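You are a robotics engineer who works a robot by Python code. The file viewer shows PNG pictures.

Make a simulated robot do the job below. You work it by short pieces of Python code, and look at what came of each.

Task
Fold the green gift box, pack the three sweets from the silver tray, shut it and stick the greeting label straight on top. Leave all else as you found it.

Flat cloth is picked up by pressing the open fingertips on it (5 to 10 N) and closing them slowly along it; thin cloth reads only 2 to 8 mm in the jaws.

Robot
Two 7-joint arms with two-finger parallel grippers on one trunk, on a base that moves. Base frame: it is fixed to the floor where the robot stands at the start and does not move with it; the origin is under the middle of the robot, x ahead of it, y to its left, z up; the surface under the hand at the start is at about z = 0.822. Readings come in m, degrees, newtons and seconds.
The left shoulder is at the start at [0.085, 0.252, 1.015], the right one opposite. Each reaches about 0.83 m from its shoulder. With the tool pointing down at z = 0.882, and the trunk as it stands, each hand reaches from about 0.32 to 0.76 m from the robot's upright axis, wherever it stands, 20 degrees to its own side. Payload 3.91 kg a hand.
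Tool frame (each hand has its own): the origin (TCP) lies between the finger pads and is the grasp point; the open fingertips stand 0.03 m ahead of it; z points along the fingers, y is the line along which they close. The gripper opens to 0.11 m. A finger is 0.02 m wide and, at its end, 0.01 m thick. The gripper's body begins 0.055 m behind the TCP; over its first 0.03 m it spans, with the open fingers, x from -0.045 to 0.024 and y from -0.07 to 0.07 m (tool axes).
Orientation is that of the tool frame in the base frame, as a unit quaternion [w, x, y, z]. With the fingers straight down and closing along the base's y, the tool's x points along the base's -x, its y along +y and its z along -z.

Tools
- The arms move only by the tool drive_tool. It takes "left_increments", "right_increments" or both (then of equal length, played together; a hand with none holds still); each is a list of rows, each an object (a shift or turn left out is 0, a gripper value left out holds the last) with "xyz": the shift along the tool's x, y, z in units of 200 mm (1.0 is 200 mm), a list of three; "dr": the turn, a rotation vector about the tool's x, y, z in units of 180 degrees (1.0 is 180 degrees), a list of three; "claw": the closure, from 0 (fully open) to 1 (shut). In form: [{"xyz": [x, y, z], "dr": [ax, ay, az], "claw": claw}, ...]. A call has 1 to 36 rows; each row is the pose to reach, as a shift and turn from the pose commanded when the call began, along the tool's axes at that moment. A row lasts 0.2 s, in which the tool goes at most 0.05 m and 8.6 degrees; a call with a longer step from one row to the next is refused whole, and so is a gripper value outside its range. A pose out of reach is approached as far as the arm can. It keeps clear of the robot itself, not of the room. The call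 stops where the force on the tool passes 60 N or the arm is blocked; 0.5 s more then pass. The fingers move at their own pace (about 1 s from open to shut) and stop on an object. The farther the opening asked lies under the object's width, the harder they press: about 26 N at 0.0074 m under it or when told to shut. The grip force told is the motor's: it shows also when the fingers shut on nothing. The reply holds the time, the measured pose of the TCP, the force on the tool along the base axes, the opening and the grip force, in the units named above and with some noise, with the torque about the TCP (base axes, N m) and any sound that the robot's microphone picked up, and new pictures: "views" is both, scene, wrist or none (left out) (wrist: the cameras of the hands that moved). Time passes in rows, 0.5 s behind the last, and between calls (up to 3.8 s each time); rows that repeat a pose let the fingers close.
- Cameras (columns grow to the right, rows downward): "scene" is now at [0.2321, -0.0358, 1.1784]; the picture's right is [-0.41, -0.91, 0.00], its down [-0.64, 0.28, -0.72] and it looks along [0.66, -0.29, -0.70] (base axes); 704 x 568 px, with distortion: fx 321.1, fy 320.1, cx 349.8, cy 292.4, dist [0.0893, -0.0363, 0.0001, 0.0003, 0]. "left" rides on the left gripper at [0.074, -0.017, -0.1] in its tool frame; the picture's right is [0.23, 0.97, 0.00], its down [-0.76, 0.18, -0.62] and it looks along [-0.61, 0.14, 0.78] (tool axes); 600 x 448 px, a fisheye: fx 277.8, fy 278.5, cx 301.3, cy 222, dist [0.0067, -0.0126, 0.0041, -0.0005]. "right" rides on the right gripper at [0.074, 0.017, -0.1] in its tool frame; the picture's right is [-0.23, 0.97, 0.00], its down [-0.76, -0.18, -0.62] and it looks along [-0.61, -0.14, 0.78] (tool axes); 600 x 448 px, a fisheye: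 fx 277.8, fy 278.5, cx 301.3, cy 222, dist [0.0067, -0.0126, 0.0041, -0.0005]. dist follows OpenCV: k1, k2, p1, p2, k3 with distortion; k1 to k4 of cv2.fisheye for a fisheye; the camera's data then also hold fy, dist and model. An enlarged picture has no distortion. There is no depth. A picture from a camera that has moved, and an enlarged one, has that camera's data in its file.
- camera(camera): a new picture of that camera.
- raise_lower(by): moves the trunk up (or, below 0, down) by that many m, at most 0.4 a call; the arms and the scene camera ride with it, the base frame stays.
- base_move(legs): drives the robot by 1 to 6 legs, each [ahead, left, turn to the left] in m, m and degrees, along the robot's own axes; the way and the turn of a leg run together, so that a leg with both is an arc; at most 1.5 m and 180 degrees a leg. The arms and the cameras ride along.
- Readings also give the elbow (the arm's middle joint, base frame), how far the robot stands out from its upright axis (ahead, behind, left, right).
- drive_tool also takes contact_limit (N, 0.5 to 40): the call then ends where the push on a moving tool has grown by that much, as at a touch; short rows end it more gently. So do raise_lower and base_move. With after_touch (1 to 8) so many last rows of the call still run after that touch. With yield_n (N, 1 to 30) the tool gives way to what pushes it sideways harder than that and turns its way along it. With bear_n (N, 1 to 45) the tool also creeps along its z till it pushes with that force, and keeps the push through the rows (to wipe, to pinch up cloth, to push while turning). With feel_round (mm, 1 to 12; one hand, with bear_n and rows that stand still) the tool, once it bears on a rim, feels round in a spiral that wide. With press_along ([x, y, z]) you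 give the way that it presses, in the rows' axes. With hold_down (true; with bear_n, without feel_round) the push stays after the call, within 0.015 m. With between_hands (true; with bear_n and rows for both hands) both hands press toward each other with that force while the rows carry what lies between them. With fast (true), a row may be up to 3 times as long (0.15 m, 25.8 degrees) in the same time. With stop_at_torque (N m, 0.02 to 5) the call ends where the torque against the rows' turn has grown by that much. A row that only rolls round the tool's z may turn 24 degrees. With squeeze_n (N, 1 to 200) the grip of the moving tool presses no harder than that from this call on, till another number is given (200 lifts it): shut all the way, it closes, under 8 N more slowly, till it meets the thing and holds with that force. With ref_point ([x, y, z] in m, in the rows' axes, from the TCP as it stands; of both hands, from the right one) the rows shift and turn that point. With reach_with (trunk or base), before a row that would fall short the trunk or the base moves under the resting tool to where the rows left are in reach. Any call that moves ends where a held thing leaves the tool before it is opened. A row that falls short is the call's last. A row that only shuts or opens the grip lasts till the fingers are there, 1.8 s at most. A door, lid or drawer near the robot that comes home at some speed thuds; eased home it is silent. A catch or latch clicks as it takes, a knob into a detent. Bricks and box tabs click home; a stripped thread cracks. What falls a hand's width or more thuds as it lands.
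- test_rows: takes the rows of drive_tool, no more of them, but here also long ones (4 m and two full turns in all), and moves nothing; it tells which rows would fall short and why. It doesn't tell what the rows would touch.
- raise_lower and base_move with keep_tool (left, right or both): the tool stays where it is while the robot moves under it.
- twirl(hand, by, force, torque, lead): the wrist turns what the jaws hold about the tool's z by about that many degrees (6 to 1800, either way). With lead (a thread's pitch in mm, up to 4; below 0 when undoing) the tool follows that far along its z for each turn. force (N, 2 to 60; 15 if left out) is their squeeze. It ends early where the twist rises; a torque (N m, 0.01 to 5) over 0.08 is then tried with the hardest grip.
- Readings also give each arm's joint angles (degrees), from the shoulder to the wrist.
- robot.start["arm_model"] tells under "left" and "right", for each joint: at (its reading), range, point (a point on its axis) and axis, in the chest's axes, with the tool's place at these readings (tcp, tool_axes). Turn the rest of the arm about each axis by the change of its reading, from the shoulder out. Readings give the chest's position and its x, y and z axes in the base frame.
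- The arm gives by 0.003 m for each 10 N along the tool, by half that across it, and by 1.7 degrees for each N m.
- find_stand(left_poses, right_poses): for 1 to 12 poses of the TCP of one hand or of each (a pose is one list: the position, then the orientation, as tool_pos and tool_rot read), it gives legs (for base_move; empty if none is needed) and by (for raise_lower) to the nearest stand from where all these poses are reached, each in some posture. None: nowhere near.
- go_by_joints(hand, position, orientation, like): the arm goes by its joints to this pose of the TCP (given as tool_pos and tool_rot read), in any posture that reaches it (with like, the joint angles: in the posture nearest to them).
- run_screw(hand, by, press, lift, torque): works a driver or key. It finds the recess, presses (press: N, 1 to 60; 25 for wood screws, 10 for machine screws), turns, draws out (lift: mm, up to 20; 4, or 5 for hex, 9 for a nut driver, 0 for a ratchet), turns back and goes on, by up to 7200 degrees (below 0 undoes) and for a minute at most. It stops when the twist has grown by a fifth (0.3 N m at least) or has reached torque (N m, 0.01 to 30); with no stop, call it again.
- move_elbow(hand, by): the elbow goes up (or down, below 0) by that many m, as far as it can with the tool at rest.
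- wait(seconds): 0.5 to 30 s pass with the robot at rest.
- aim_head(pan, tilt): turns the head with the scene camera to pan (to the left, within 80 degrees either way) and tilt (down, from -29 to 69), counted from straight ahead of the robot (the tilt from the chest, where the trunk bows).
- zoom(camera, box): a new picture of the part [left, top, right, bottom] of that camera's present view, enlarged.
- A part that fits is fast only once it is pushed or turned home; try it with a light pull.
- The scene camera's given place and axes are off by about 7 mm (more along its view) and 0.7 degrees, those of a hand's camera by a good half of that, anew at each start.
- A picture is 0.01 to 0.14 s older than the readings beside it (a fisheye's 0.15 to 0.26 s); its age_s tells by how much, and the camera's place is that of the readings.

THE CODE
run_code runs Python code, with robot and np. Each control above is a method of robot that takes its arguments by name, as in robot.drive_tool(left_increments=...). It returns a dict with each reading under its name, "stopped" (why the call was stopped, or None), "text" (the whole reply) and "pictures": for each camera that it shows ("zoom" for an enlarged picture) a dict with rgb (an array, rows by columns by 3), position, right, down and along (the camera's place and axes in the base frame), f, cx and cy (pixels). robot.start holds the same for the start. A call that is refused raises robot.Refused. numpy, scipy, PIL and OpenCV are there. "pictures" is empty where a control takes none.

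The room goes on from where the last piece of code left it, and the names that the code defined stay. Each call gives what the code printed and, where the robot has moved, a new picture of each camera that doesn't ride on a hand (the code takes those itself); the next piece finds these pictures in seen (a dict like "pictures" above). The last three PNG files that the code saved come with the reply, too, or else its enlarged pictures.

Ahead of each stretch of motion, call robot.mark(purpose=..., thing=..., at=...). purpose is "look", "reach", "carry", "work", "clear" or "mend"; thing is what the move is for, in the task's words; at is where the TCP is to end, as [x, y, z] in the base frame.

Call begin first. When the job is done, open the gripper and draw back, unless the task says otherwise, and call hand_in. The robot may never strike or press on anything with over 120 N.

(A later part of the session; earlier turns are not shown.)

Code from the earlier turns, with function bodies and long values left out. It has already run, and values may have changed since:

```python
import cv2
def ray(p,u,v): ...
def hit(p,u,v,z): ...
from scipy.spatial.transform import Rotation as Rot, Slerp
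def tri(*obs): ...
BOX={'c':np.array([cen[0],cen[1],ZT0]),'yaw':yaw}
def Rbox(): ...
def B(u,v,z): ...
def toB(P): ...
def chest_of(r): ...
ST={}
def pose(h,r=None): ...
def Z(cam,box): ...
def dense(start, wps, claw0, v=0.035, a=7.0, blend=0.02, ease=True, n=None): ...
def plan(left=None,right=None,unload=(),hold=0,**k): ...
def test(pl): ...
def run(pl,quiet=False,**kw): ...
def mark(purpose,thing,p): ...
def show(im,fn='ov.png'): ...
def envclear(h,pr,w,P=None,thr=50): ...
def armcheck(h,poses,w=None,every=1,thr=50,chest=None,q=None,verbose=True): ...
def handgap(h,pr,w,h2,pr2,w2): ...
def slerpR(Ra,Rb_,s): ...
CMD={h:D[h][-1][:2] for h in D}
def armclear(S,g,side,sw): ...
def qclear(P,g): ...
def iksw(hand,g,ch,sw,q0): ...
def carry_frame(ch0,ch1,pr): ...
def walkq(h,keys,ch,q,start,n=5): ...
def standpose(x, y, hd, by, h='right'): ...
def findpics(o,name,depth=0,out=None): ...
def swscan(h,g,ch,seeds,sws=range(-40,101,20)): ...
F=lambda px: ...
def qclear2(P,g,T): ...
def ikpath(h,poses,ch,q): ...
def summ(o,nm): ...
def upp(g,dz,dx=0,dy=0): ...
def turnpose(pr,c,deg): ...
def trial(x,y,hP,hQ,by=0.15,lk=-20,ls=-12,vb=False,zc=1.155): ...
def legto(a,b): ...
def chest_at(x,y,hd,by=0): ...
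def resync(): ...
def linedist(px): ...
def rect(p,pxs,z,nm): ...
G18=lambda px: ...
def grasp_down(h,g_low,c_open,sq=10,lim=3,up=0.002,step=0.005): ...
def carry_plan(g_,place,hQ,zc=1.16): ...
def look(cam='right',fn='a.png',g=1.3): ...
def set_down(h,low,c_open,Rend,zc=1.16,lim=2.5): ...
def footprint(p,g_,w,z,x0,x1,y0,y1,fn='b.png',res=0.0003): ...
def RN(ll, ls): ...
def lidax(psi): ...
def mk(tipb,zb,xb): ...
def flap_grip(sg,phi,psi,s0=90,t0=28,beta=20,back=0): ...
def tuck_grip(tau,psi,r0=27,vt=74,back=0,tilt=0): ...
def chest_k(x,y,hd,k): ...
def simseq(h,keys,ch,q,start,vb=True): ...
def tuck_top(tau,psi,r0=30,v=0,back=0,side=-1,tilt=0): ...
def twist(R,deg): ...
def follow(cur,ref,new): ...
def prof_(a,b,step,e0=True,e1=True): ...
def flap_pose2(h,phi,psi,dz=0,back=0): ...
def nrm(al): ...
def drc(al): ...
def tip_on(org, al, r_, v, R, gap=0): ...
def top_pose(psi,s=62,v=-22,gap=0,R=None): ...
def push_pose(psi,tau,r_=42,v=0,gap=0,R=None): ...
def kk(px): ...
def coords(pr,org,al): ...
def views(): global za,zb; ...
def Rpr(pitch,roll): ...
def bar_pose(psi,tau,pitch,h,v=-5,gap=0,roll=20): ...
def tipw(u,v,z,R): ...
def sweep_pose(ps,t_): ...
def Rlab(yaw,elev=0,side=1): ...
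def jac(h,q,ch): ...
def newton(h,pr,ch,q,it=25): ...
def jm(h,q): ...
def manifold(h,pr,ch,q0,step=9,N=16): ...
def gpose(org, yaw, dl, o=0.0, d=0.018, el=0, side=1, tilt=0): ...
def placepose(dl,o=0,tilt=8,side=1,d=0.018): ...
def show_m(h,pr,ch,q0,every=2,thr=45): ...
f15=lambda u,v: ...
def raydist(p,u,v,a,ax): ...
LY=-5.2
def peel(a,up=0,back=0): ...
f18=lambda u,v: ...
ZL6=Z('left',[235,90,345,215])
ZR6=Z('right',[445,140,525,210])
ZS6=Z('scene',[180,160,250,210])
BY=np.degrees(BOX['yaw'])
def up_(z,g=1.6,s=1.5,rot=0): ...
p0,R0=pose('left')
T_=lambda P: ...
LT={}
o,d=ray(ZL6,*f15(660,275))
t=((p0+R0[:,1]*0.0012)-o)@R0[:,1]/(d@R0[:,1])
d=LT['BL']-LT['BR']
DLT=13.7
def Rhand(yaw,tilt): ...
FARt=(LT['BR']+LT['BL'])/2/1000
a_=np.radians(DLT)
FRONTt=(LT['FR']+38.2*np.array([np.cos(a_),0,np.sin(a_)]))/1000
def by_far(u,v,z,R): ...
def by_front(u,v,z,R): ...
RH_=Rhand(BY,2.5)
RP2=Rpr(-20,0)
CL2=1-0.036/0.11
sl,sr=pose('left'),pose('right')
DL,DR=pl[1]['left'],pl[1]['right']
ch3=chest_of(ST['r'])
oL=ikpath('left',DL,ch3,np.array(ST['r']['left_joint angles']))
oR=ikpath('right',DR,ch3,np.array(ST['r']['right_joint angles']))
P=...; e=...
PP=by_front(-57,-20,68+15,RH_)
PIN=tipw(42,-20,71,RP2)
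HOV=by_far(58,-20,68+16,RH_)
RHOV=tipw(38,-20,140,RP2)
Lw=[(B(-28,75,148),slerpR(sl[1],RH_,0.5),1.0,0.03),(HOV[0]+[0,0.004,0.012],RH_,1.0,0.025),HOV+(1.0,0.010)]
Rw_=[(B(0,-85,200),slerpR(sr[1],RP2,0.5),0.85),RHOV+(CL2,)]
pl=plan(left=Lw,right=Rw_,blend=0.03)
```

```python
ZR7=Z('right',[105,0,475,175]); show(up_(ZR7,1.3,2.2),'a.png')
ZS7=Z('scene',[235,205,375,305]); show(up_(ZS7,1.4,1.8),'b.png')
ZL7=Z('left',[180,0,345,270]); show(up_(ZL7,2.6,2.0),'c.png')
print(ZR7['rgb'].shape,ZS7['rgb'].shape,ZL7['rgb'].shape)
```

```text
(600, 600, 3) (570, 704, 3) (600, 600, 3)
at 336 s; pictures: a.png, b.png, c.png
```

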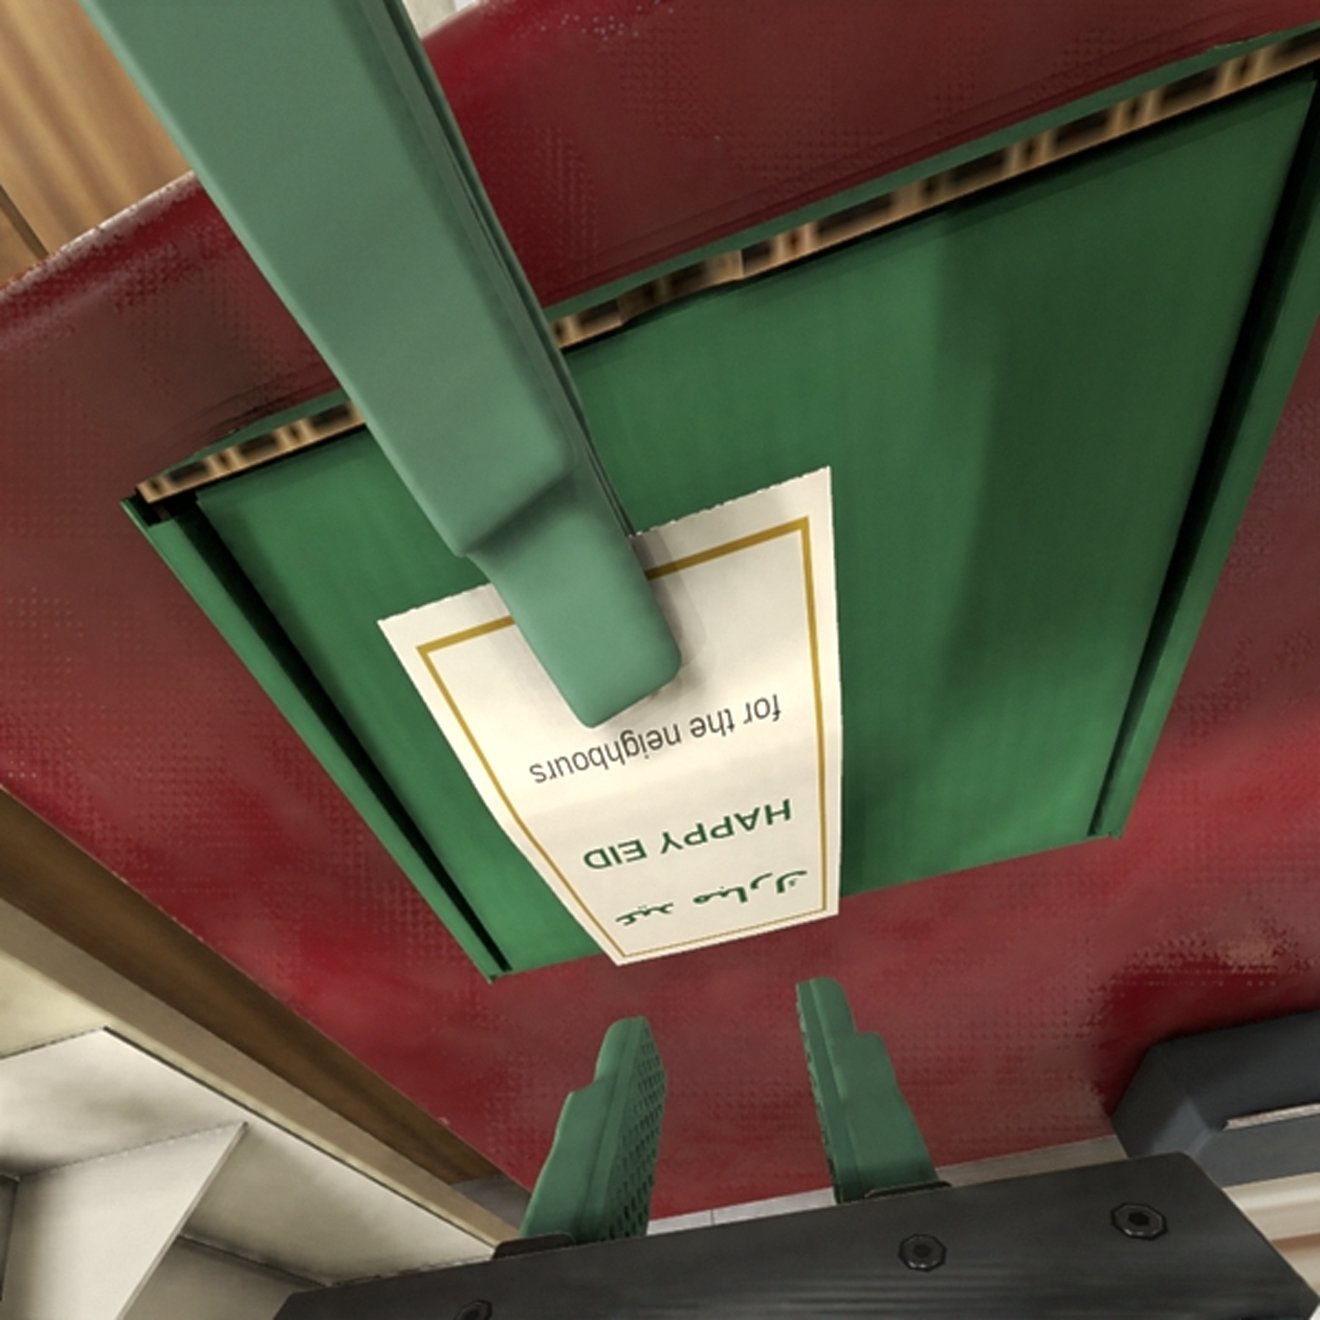

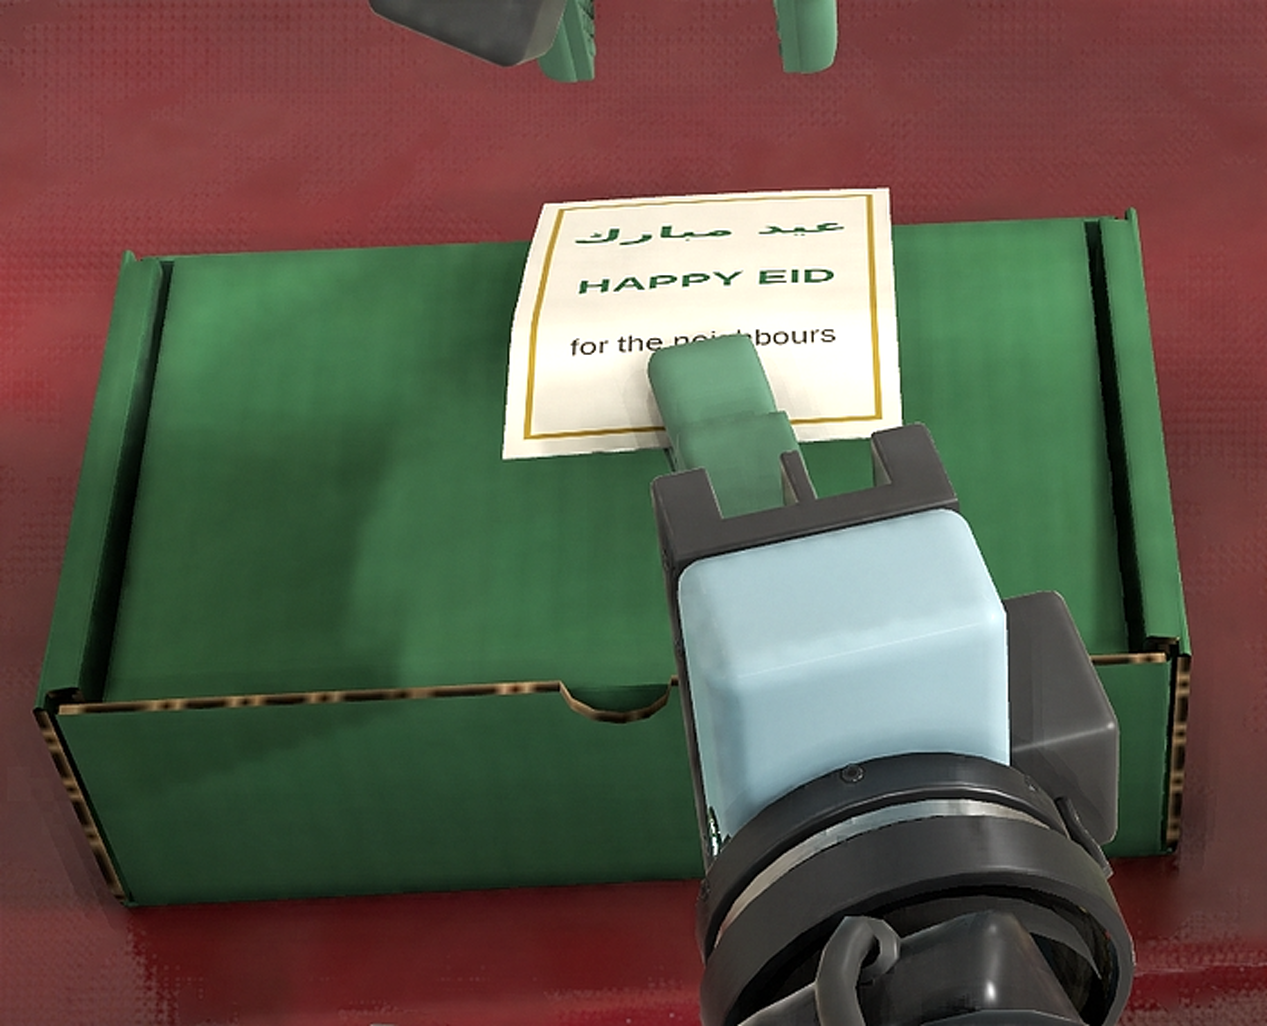

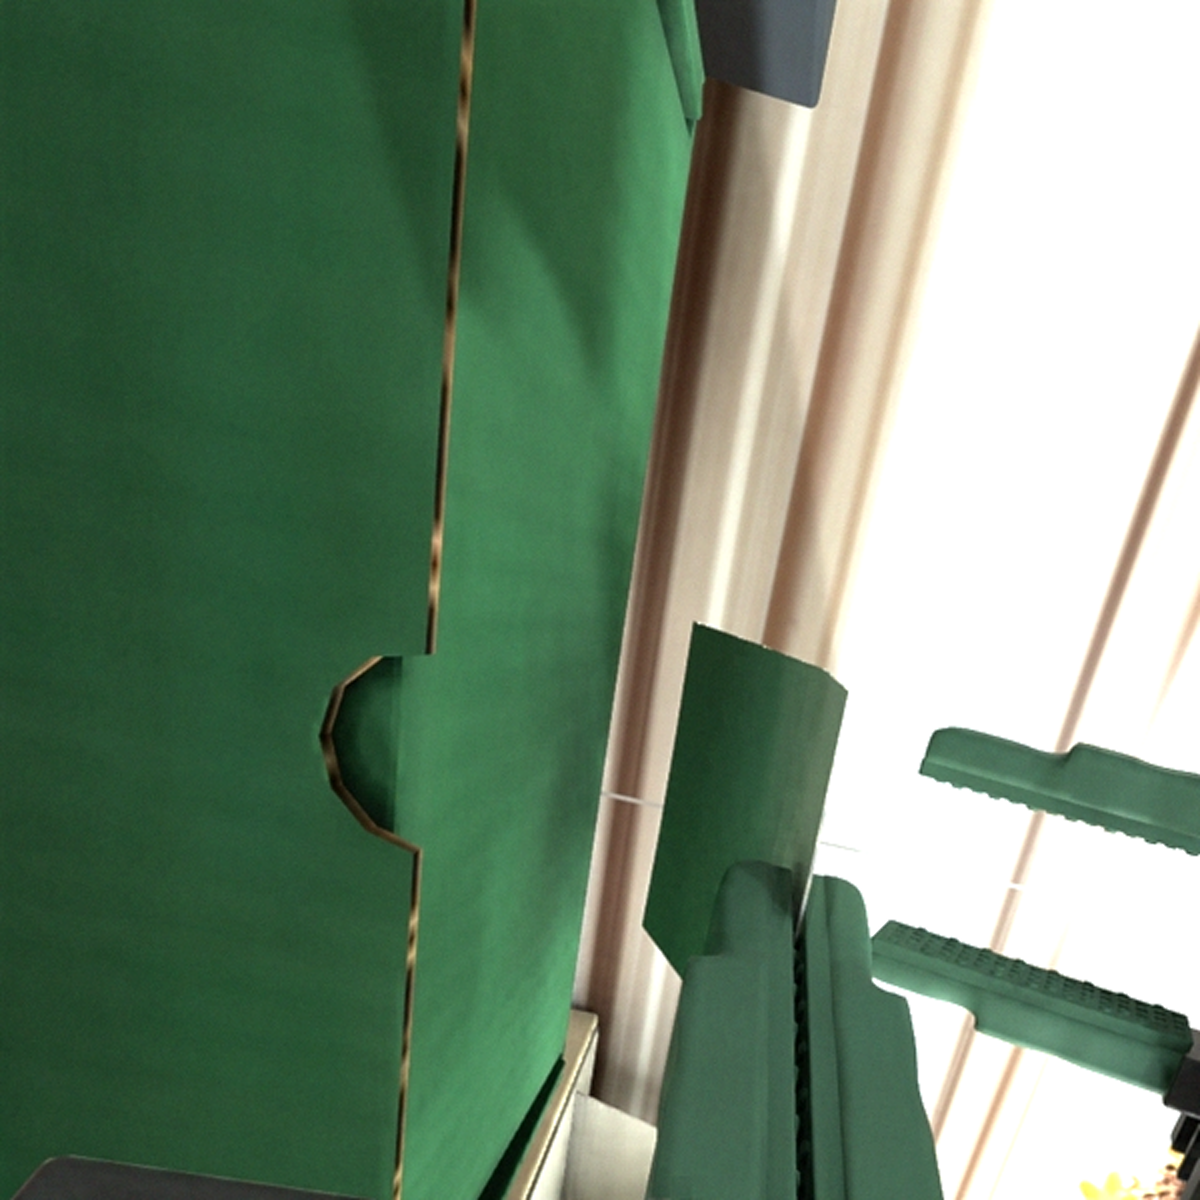

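```python
fs=lambda s:(lambda u,v:((u+0.5)/s-0.5,(v+0.5)/s-0.5))
R7=lambda u,v:(ZR7,*fs(2.2)(u,v)); S7=lambda u,v:(ZS7,*fs(1.8)(u,v)); L7=lambda u,v:(ZL7,*fs(2.0)(u,v))
ob={'lab BR':[R7(617,965),S7(889,188),L7(642,927)],'lab BL':[R7(839,913),S7(543,204),L7(694,622)],'lab FL':[R7(829,466),S7(502,459),L7(848,690)],
    'lid BL':[R7(1089,838),S7(174,262),L7(690,136)],'lid BR':[R7(513,971),S7(1085,220),L7(563,1052)],'notchL':[R7(741,266),S7(560,686),L7(431,654)],'FRw':[R7(141,494),S7(1166,657)],
    'BRo':[R7(492,983),S7(1134,208)],'BLo':[R7(1122,838),S7(128,250)],'FRo':[R7(121,502),S7(1191,655)]}
for k,o in ob.items():
    P,e=tri(*o); s=''
    if len(o)==3: P2,e2=tri(o[0],o[2]); s=' r+l '+str(toB(P2).round(1))
    print(k,toB(P).round(1),e,s)
print('scene only z=67:',[toB(hit(*S7(*a),0.889)).round(1) for a in [(34,711),(1191,655),(128,250),(1134,208),(174,262),(1085,220)]])
print('right only z=67:',[toB(hit(*R7(*a),0.889)).round(1) for a in [(121,502),(492,983),(1122,838),(1089,838),(513,971),(141,494),(741,266),(1310,50)]])
print('right only lid front corners z=64:',[toB(hit(*R7(*a),0.886)).round(1) for a in [(196,497),(1314,76)]])
for z in (114,116): print('label front by right at',z,[toB(hit(*R7(*a),0.822+z/1000)).round(1) for a in [(829,466),(377,622)]])
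for z in (84,86): print('label far by right at',z,[toB(hit(*R7(*a),0.822+z/1000)).round(1) for a in [(839,913),(617,965)]],'scene',[toB(hit(*S7(*a),0.822+z/1000)).round(1) for a in [(543,204),(889,188)]])
```

```text
lab BR [ 58.5 -59.5  84. ] [0.0003, 0.0004, 0.0004]  r+l [ 58.3 -59.5  83.9]
lab BL [57.8 17.3 84.1] [0.0004, 0.0004, 0.0001]  r+l [57.4 17.3 84.1]
lab FL [-51.   16.3 113.4] [0.0006, 0.0002, 0.0005]  r+l [-51.   16.2 113.4]
lid BL [ 64.8 103.8  66.7] [0.0001, 0.001, 0.001]  r+l [ 65.1 104.5  66.4]
lid BR [  64.7 -103.9   67.1] [0.0006, 0.0007, 0.0011]  r+l [  64.7 -104.2   66.8]
notchL [-67.6  10.7  66.1] [0.0006, 0.0004, 0.0004]  r+l [-67.7  10.5  65.9]
FRw [ -67.6 -110.5   66.6] [0.0001, 0.0001] 
BRo [  69.6 -115.    66. ] [0.0006, 0.0006] 
BLo [ 63.6 111.7  71.8] [0.0, 0.0] 
FRo [ -67.5 -115.4   66.5] [0.0001, 0.0001] 
scene only z=67: [array([-68.2, 114.5,  67. ]), array([ -67.9, -115.4,   67. ]), array([ 69.3, 113.6,  67. ]), array([  69.3, -115.1,   67. ]), array([ 64.5, 102.7,  67. ]), array([  65.8, -103.6,   67. ])]
right only z=67: [array([ -67.5, -115.1,   67. ]), array([  68.1, -113.8,   67. ]), array([ 67.6, 115. ,  67. ]), array([ 64.6, 103.6,  67. ]), array([  64.8, -103.3,   67. ]), array([ -67.6, -110.4,   67. ]), array([-67.9,  10. ,  67. ]), array([-68. ,  97.3,  67. ])]
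right only lid front corners z=64: [array([ -64.7, -102.3,   64. ]), array([-65.4, 100.9,  64. ])]
label front by right at 114 [array([-51.2,  15.5, 114. ]), array([-50.1, -60.4, 114. ])]
label front by right at 116 [array([-51.6,  15.2, 116. ]), array([-50.6, -59.6, 116. ])]
label far by right at 84 [array([57.5, 17.4, 84. ]), array([ 58.3, -59.2,  84. ])] scene [array([58.7, 17.2, 84. ]), array([ 59.2, -59.3,  84. ])]
label far by right at 86 [array([55.8, 17.2, 86. ]), array([ 56.5, -58.5,  86. ])] scene [array([56.2, 16.8, 86. ]), array([ 56.8, -59.3,  86. ])]
at 336 s; pictures: none, as the robot has not moved
```

```python
sl=pose('left'); sr=pose('right')
farW=B(58.1,-21.1,84); Rc=Rot.from_euler('z',-0.5,degrees=True).as_matrix()
def lp(du,dv,dz): return (farW+Rc@(sl[0]-farW)+Rbox()@np.array([du,dv,dz])/1000,Rc@sl[1])
DL=[lp(0.1,0.3,-2)[:2]+(1.0,)]+[lp(*a)+(1.0,) for a in [(0.2,0.8,-7),(0.2,0.8,-12),(0.2,0.8,-16),(-1.3,0.8,-19.5),(-3.0,0.8,-23.5),(-4.4,0.8,-27.5),(-5.1,0.8,-30)]]
RLOW=tipw(51,-20.5,88,RP2)
DR=dense(sr,[RLOW+(CL2,)],CL2,n=len(DL))
print(handgap('right',DR[-1],36,'left',DL[-1],0))
mark('carry','greeting label',DL[-1][0])
r=run(({'left':sl,'right':sr},{'left':DL,'right':DR})); CMD['left']=DL[-1][:2]; CMD['right']=RLOW
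ZR8=Z('right',[60,0,520,260]); show(up_(ZR8,1.3,2.0),'a.png')
ZS8=Z('scene',[235,205,375,305]); show(up_(ZS8,1.4,1.8),'b.png')
ZL8=Z('left',[215,70,365,270]); show(up_(ZL8,2.6,2.0),'c.png')
```

```text
('cam', 49, 198)
t 337.5 stopped: None
left box [-64.3 -25.6  84. ] F [0.3 0.5 0.5] M [-0.01  0.01  0.01] w 0.0 24.8 q [ 48.  -2. -56.  86. -62. -69. -14.] el [ 0.08 -0.06  0.88]
right box [ 41.1 -22.5 116.4] F [ 0.8 -0.2  0.3] M [-0.06 -0.01 -0.02] w 0.0366 0.1 q [110.  -2. -96.  46.  75. -72.  55.] el [ 0.22 -0.5   1.15]
["left joints allow a turn about the tool's z of: [220.0, -130.0]", "right joints allow a turn about the tool's z of: [120.0, -220.0]"]
at 337 s; pictures: scene, a.png, b.png, c.png
```

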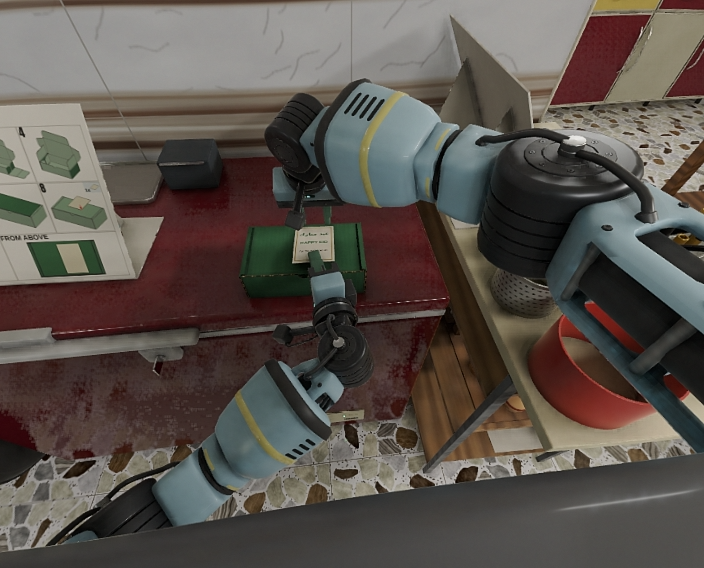

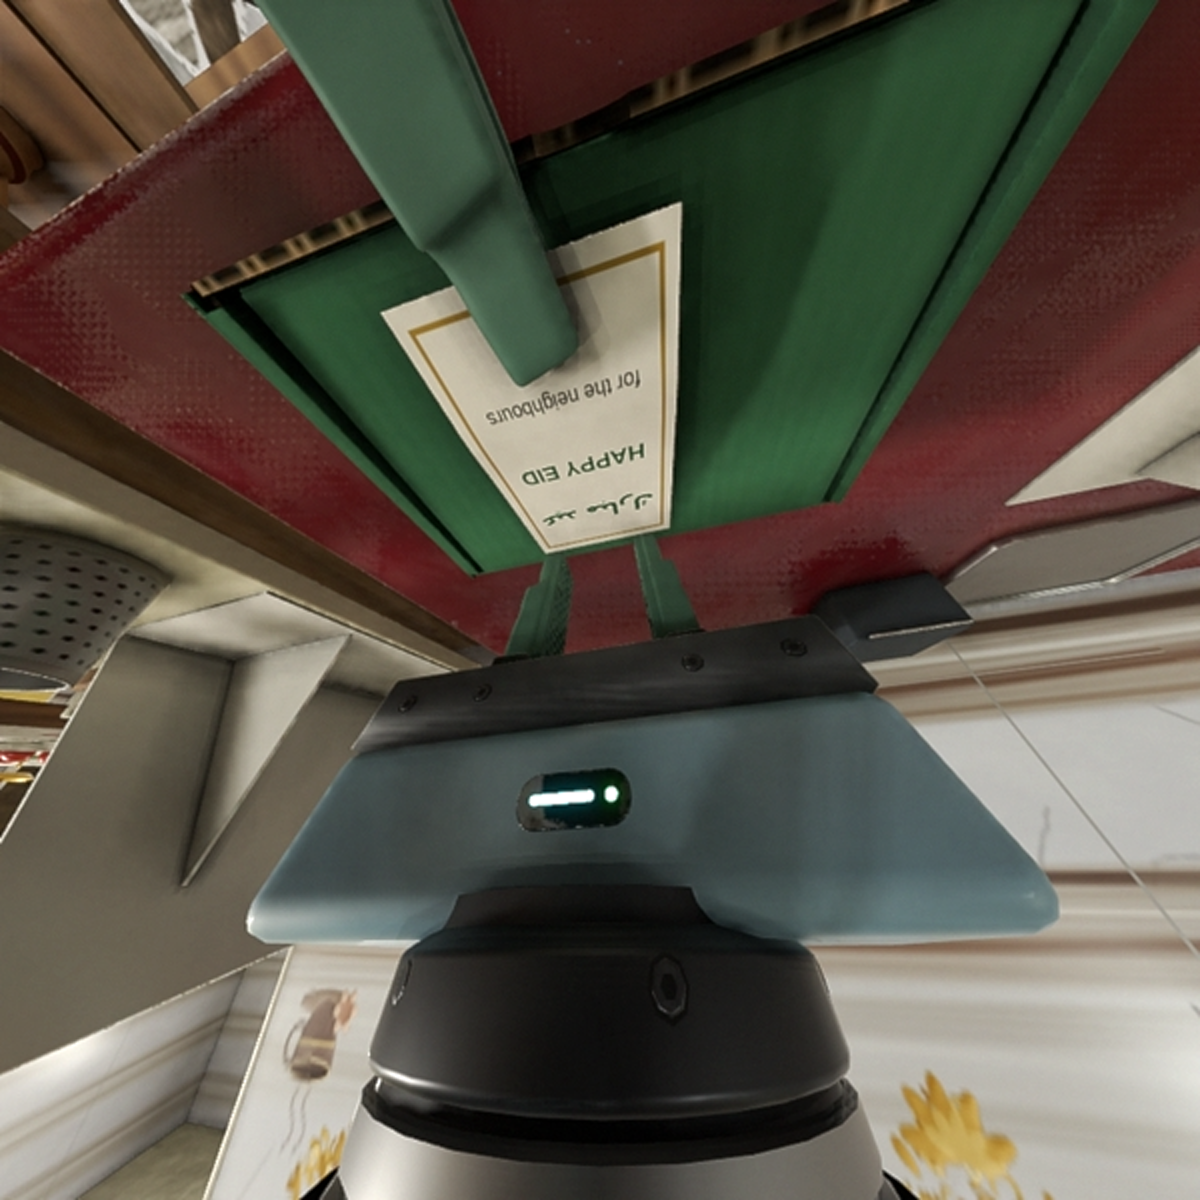

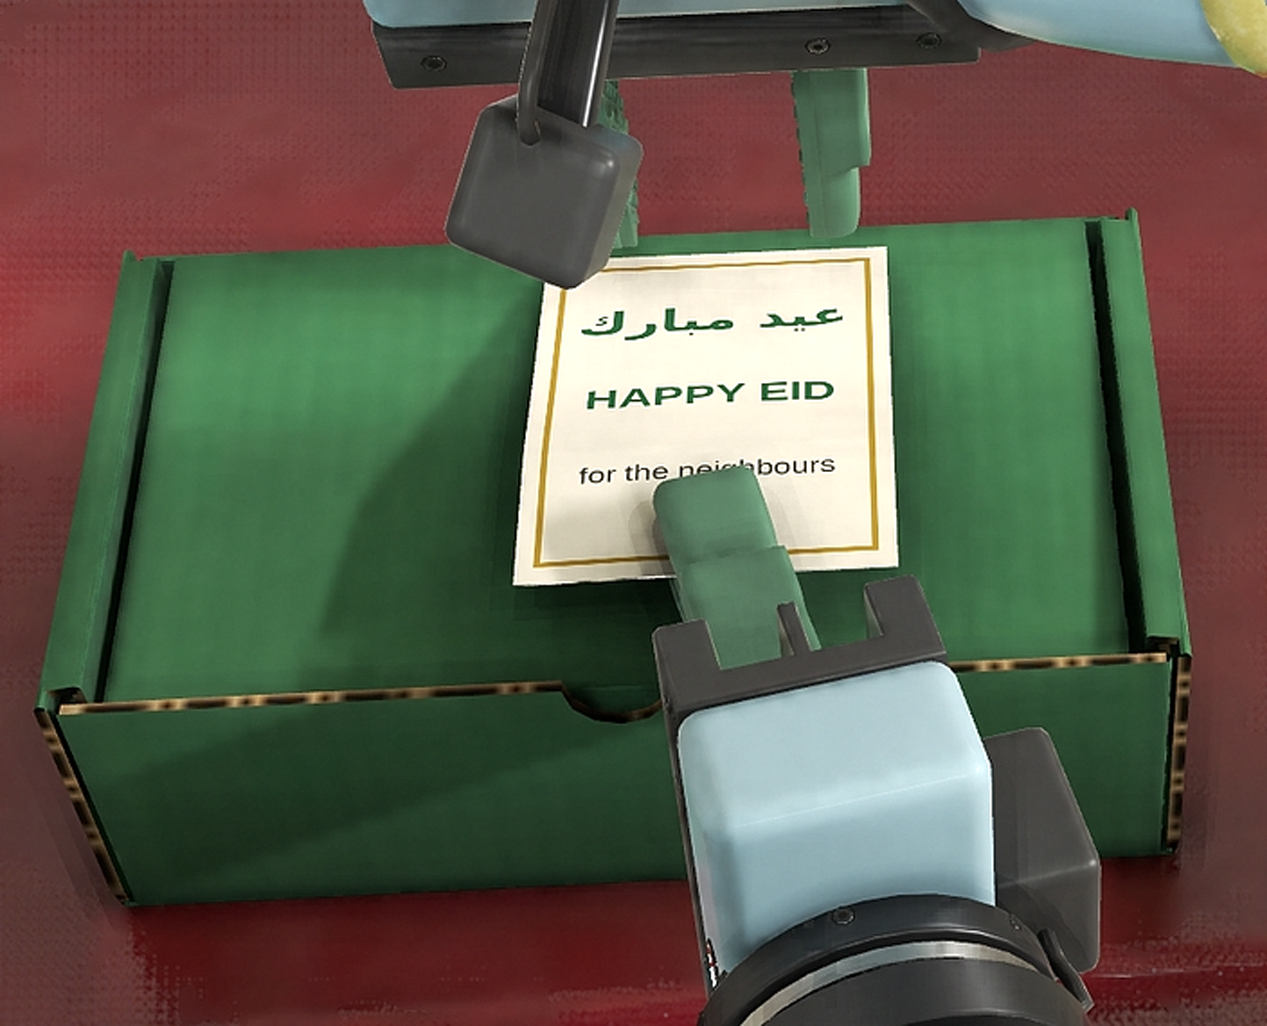

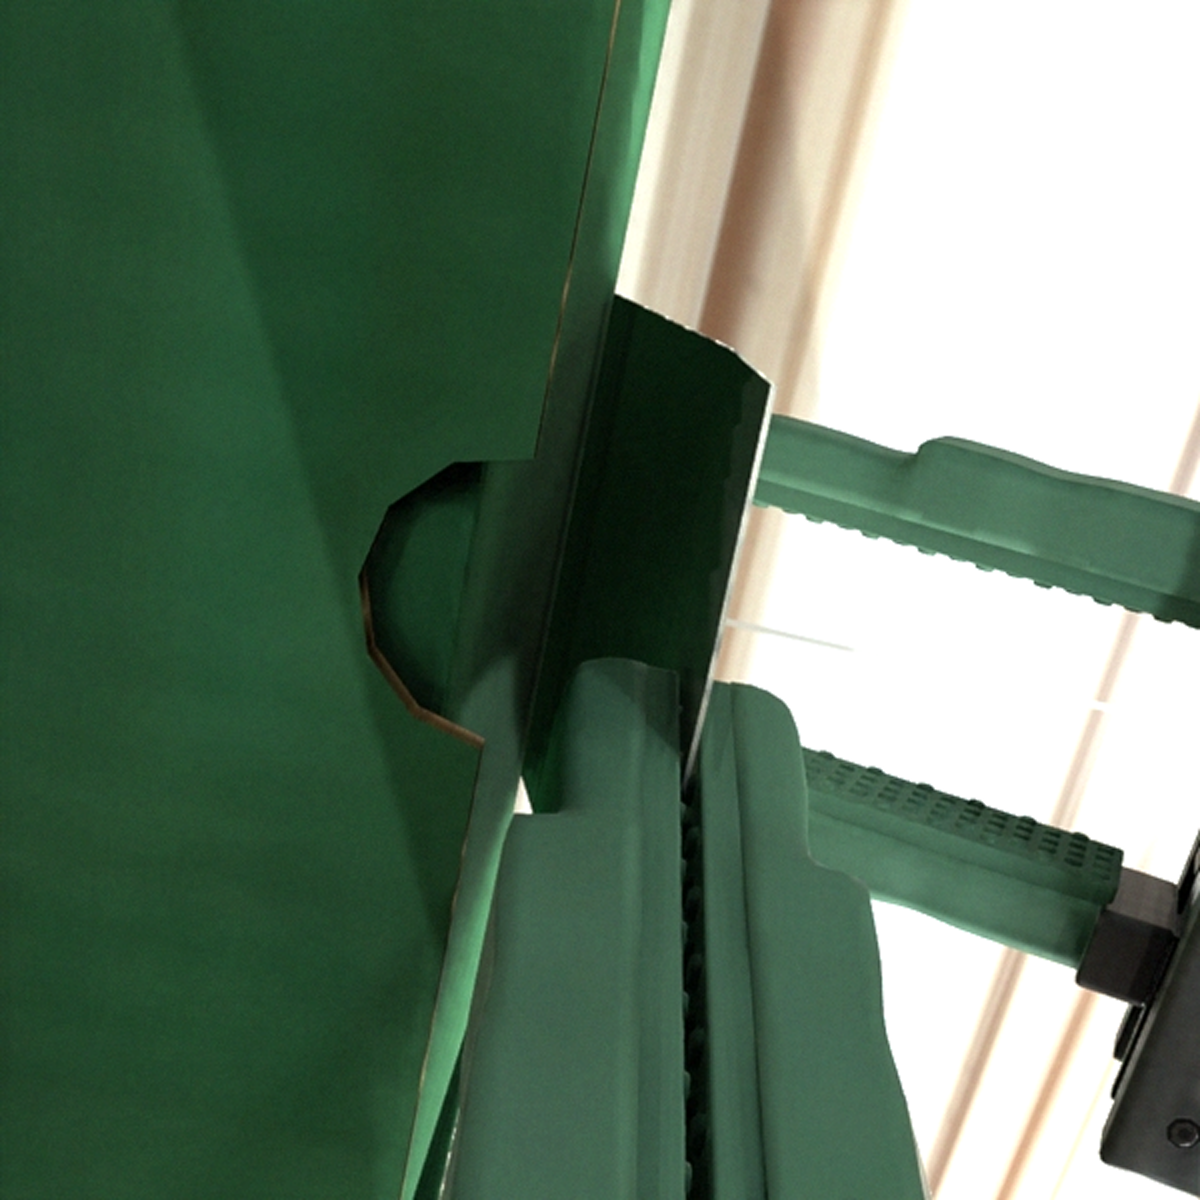

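```python
R8=lambda u,v:(ZR8,*fs(2.0)(u,v)); S8=lambda u,v:(ZS8,*fs(1.8)(u,v)); L8=lambda u,v:(ZL8,*fs(2.0)(u,v))
print('right z=67.3:',{k:toB(hit(*R8(*a),0.8893)).round(1).tolist() for k,a in {'labBR':(546,554),'labBL':(670,527),'lidBR':(485,572),'lidBL':(826,502)}.items()})
print('scene z=67.3:',{k:toB(hit(*S8(*a),0.8893)).round(1).tolist() for k,a in {'labBR':(887,247),'labB':(612,256),'lidBR':(1085,220),'lidBL':(174,262)}.items()})
for k,o in {'FL':[R8(681,202),S8(513,585),L8(772,384)],'FR':[R8(381,312),S8(898,567)]}.items():
    P,e=tri(*o); print(k,toB(P).round(1),e)
p0,R0=pose('left'); print('lower finger under side',[toB(p0+R0@np.array(x)/1000).round(1) for x in [(0,-11,30),(0,-15,5),(0,-15,-10)]])
pr=pose('right'); print('right tip edges',[toB(pr[0]+pr[1]@np.array(x)/1000).round(1) for x in [(10,23,30),(10,-23,30),(-10,23,30)]])
```

```text
right z=67.3: {'labBR': [63.2, -58.5, 67.3], 'labBL': [62.3, 19.5, 67.3], 'lidBR': [68.1, -103.5, 67.3], 'lidBL': [68.2, 107.3, 67.3]}
scene z=67.3: {'labBR': [59.2, -58.1, 67.3], 'labB': [60.1, 4.0, 67.3], 'lidBR': [65.6, -103.6, 67.3], 'lidBL': [64.3, 102.7, 67.3]}
FL [-52.8  19.   81.9] [0.0007, 0.0009, 0.0006]
FR [-52.5 -58.3  81.2] [0.001, 0.001]
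lower finger under side [array([-35.6, -18.6,  71.7]), array([-60.1, -24.4,  68.8]), array([-74.7, -27.8,  69.4])]
right tip edges [array([41.9,  0.4, 84.7]), array([ 42. , -45.6,  84.9]), array([60.7,  0.5, 91.5])]
at 337 s; pictures: none, as the robot has not moved
```

```python
sl=pose('left'); sr=pose('right'); Rb=Rbox()
DL=[(sl[0]+Rb@np.array([du,0,0.3])/1000,sl[1],1.0) for du in (-0.8,-1.5,-1.5,-1.5,-1.5,-1.5)]
DR=[(sr[0]+Rb@np.array([1.0*k,1.8*k,dz])/1000,sr[1],CL2) for k,dz in ((0.3,-3),(0.7,-9),(1,-15),(1,-19),(1,-21.5),(1,-22.5))]
mark('work','greeting label',DR[-1][0])
r=run(({'left':sl,'right':sr},{'left':DL,'right':DR})); CMD['left']=DL[-1][:2]; CMD['right']=DR[-1][:2]
ZS9=Z('scene',[265,205,365,285]); show(up_(ZS9,1.3,1.5),'b.png')
ZL9=Z('left',[215,70,365,270]); show(up_(ZL9,2.6,1.5),'c.png')
```

```text
t 338.7 stopped: None
left box [-67.  -25.2  82.7] F [ 4.9 -1.1 -2.2] M [-0.05  0.12  0.01] w 0.0001 24.6 q [ 48.  -2. -56.  86. -62. -69. -14.] el [ 0.07 -0.06  0.88]
right box [ 41.3 -19.7  99.7] F [-3.  -0.4 13.4] M [0.08 0.12 0.01] w 0.0363 0.0 q [108.  -3. -96.  44.  74. -70.  55.] el [ 0.22 -0.49  1.14]
["left joints allow a turn about the tool's z of: [220.0, -130.0]", "right joints allow a turn about the tool's z of: [120.0, -220.0]"]
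at 339 s; pictures: scene, b.png, c.png
```

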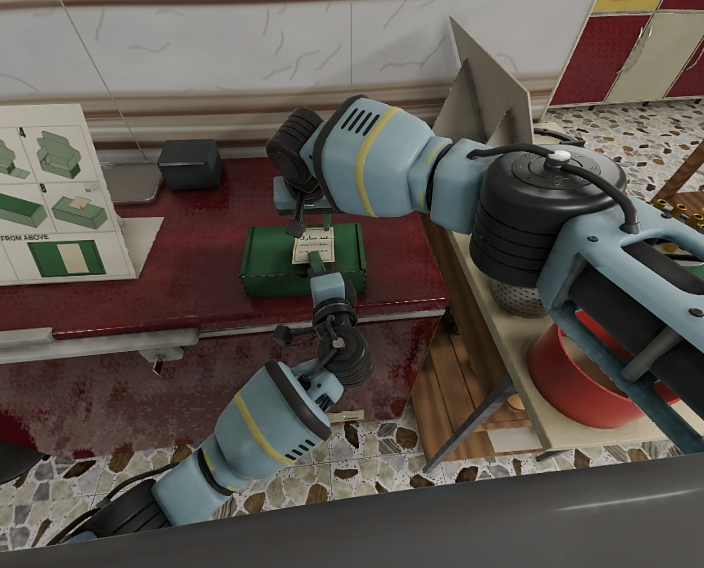

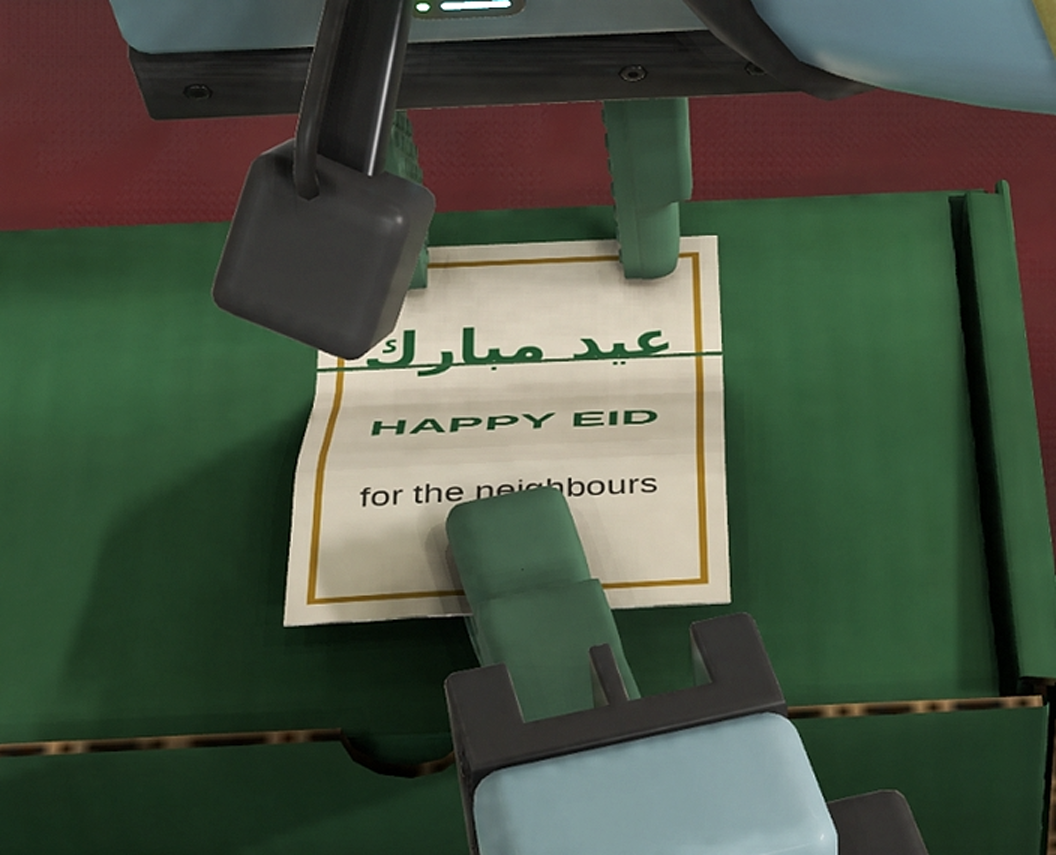

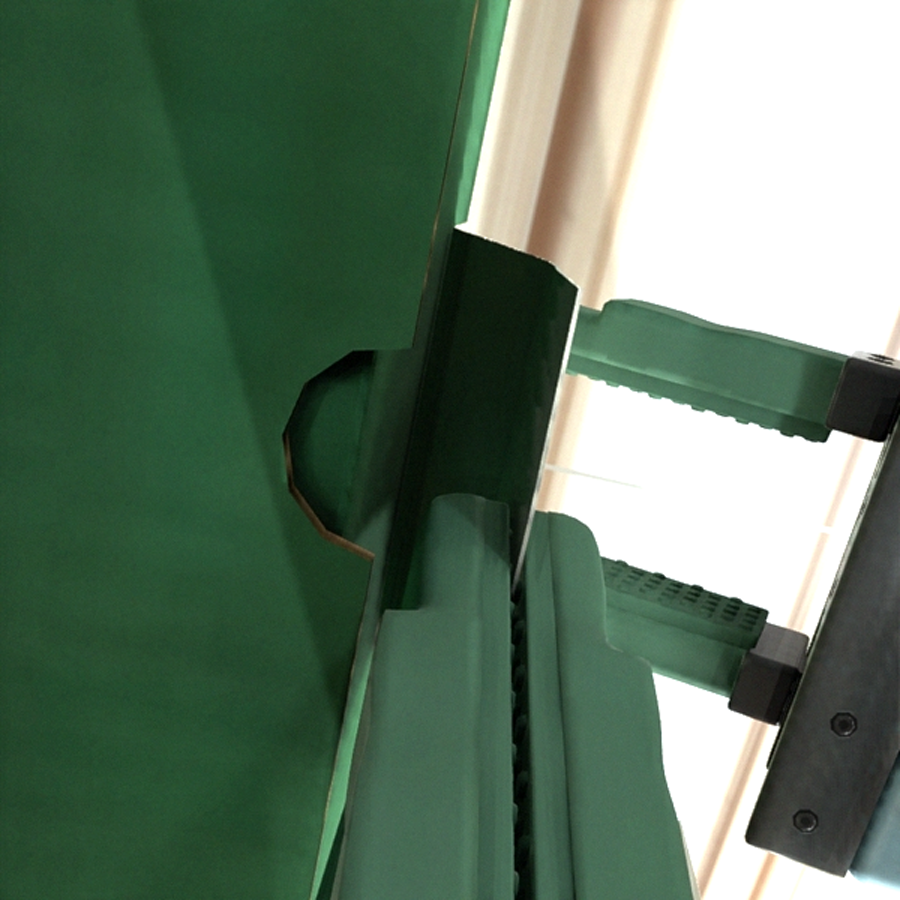

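```python
z=Z('right',[220,90,400,230]); show(up_(z,1.2,2.0,2),'a.png')
z=Z('left',[270,100,330,160]); show(up_(z,2.0,1.5,1),'b.png')
z=Z('right',[330,100,390,160]); show(up_(z,1.2,1.5,2),'c.png')
print(ST['r']['text'][-600:])
```

```text
nt: [0.1, 0.11, 0.01]
right_grip_width: 0.0363
right_grasp_force: 0.0
right_joint angles: [107.7, -2.8, -96.0, 44.4, 73.9, -70.1, 54.8]
right_elbow: [0.2156, -0.4948, 1.1403]
left joints allow a turn about the tool's z of: [220.0, -130.0]
right joints allow a turn about the tool's z of: [120.0, -220.0]
trunk travel left (down, up): [-0.433, 0.081]
robot x, y, heading: [-0.1548, -0.2634, -4.2]
stands out: [0.699, 0.28, 0.317, 0.31]
chest position: [-0.1196, -0.2647, 1.1831]
chest axes: [[0.9187, -0.0664, -0.3894], [0.0721, 0.9974, 0.0001], [0.3884, -0.0282, 0.9211]]
head pan, tilt: [-8.1, 52.1]
at 339 s; pictures: a.png, b.png, c.png
```

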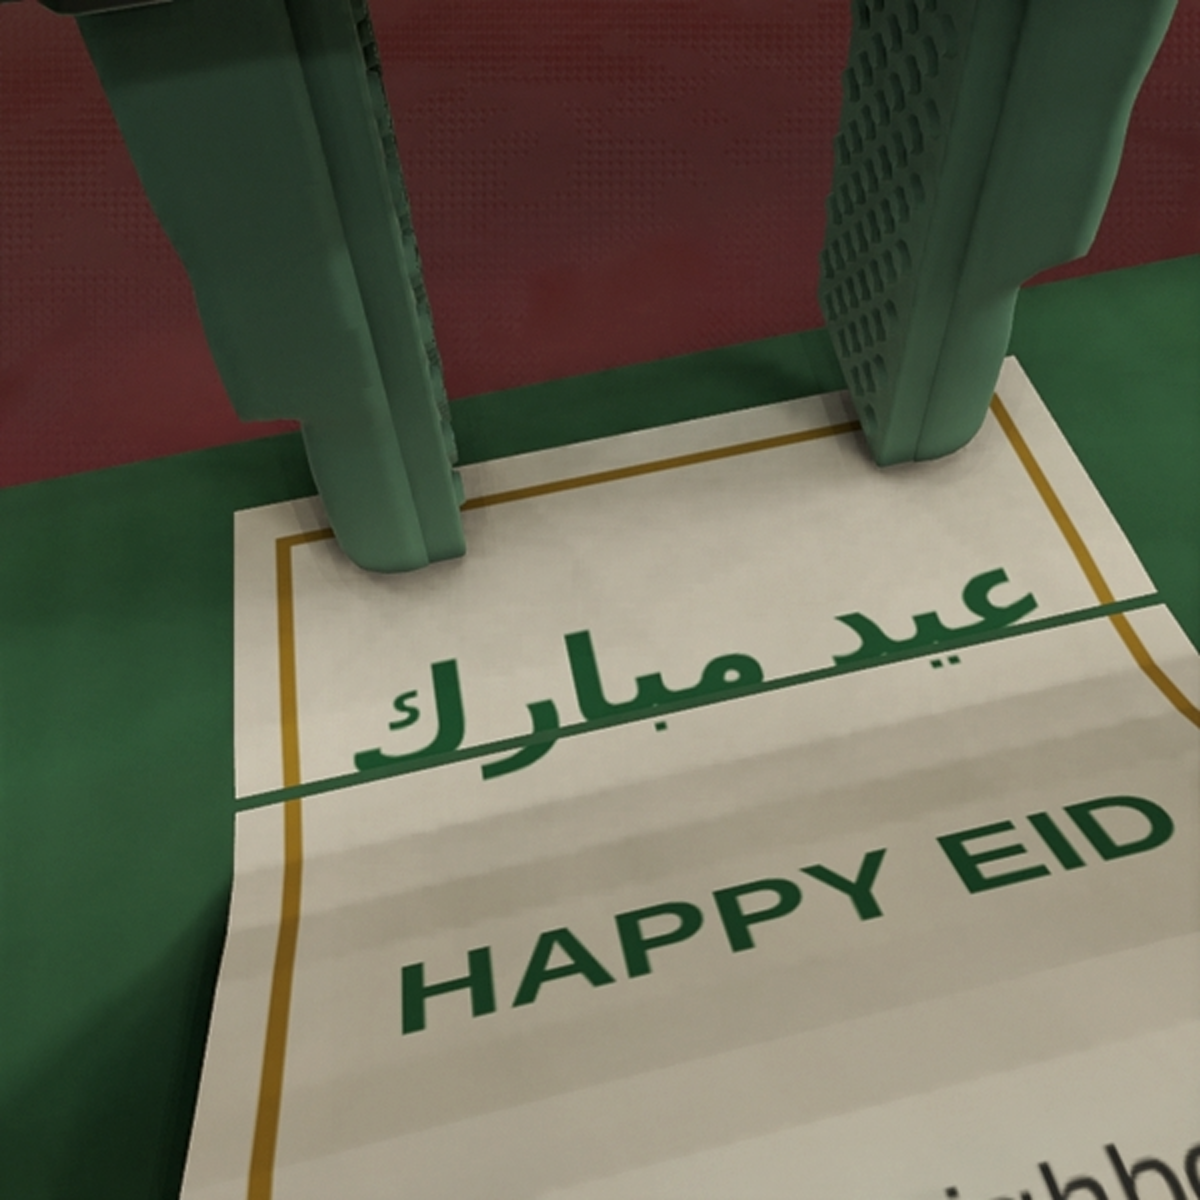

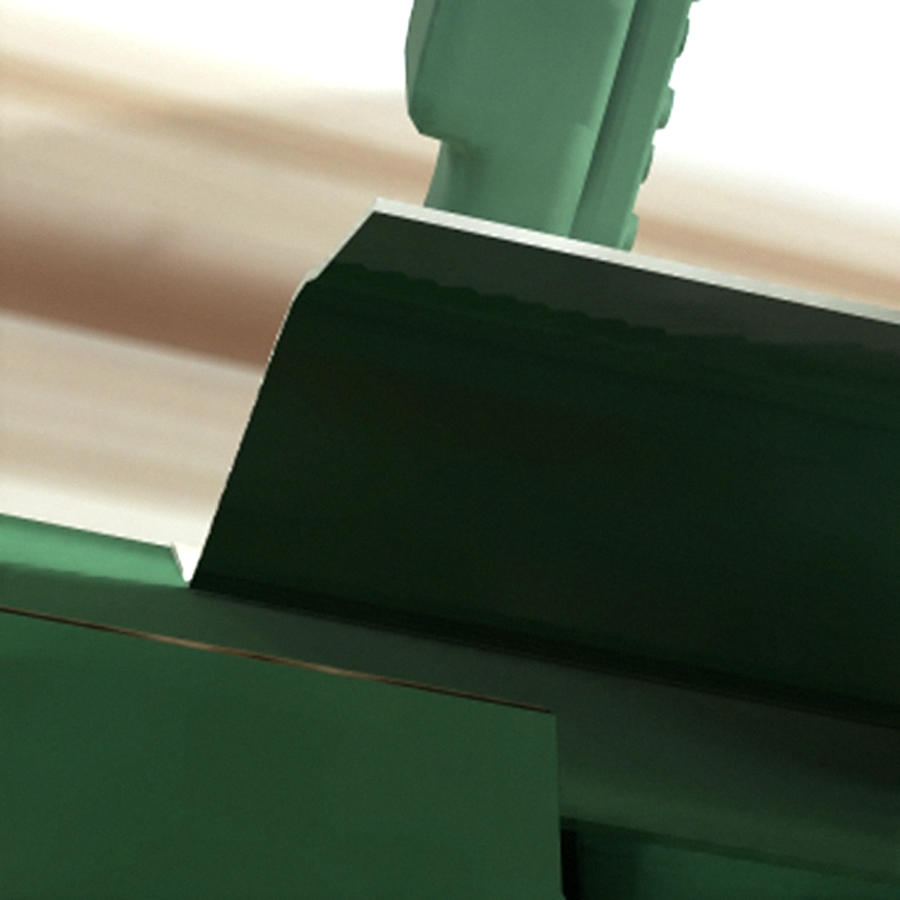

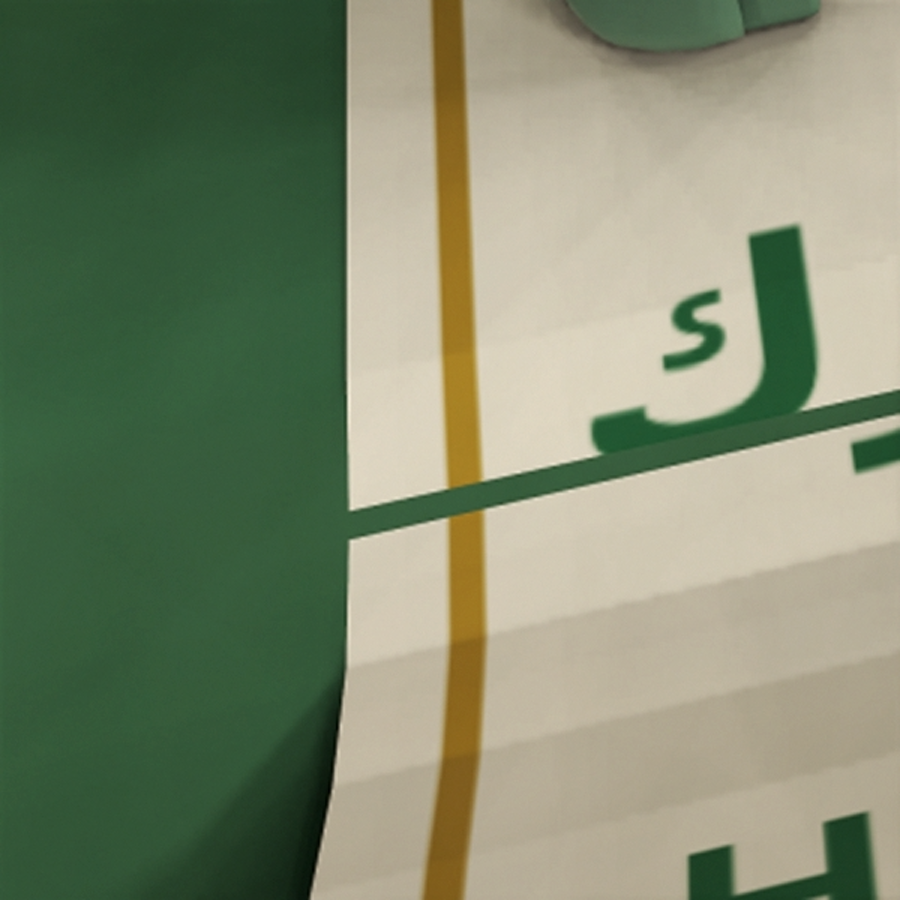

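```python
sl=CMD['left']; Rb=Rbox(); d3=lambda du,dv,dz:sl[0]+Rb@np.array([du,dv,dz])/1000
DL=[(d3(*a),sl[1],c) for a,c in [((1.5,0,2),1.0),((3,0,5),0.935),((3,0,5.5),0.935),((-1,0,5.5),0.935),((-9,0,5.5),0.935),((-19,0,5.5),0.935),((-31,0,6),0.935)]]
LREST=(B(-150,95,112),Rhand(BY-8,3))
DL+=dense(DL[-1][:2],[(d3(-62,12,10),sl[1],0.85,0.022),LREST+(0.0,0.03)],0.935,blend=0.015)
print(len(DL)); q=armcheck('left',DL,every=3,thr=30)
pl=({'left':sl},{'left':DL}); test(pl)
mark('clear','greeting label',LREST[0])
r=run(pl); CMD['left']=LREST
ZS9=Z('scene',[235,205,375,305]); show(up_(ZS9,1.3,1.6),'b.png')
p=look('left','a.png',1.6); p=look('right','c.png')
```

```text
14
0 [ 49.  -2. -56.  86. -62. -68. -14.] err 0.000 0.0 el [ 0.07 -0.06  0.88] {'box:F-': 4}
3 [ 48.  -2. -56.  87. -62. -69. -15.] err 0.000 0.0 el [ 0.07 -0.06  0.88] {'box:F-': 4}
6 [ 45.  -0. -58.  92. -64. -71. -16.] err 0.000 0.0 el [ 0.05 -0.05  0.87] {'box:f-': 7}
9 [ 40.   7. -58. 105. -62. -72. -20.] err 0.000 0.0 el [ 0.03 -0.01  0.86] {}
12 [ 37.  23. -54. 119. -52. -67. -21.] err 0.000 0.0 el [0.02 0.09 0.87] {}
13 [ 37.  25. -53. 121. -51. -66. -21.] err 0.000 0.0 el [0.02 0.1  0.88] {}
14 rows: every row is in reach
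t 342.5 stopped: None
left box [-153.2   96.9  110.2] F [-0.2 -0.8  0. ] M [-0.01  0.04  0.  ] w 0.1099 0.1 q [ 36.  26. -53. 122. -51. -66. -21.] el [0.02 0.1  0.88]
right box [ 41.3 -19.6  99.7] F [-2.3 -0.8 10.8] M [0.03 0.07 0.02] w 0.0363 0.0 q [108.  -3. -96.  44.  74. -70.  55.] el [ 0.22 -0.49  1.14]
["left joints allow a turn about the tool's z of: [220.0, -140.0]"]
at 343 s; pictures: scene, b.png, a.png, c.png
```

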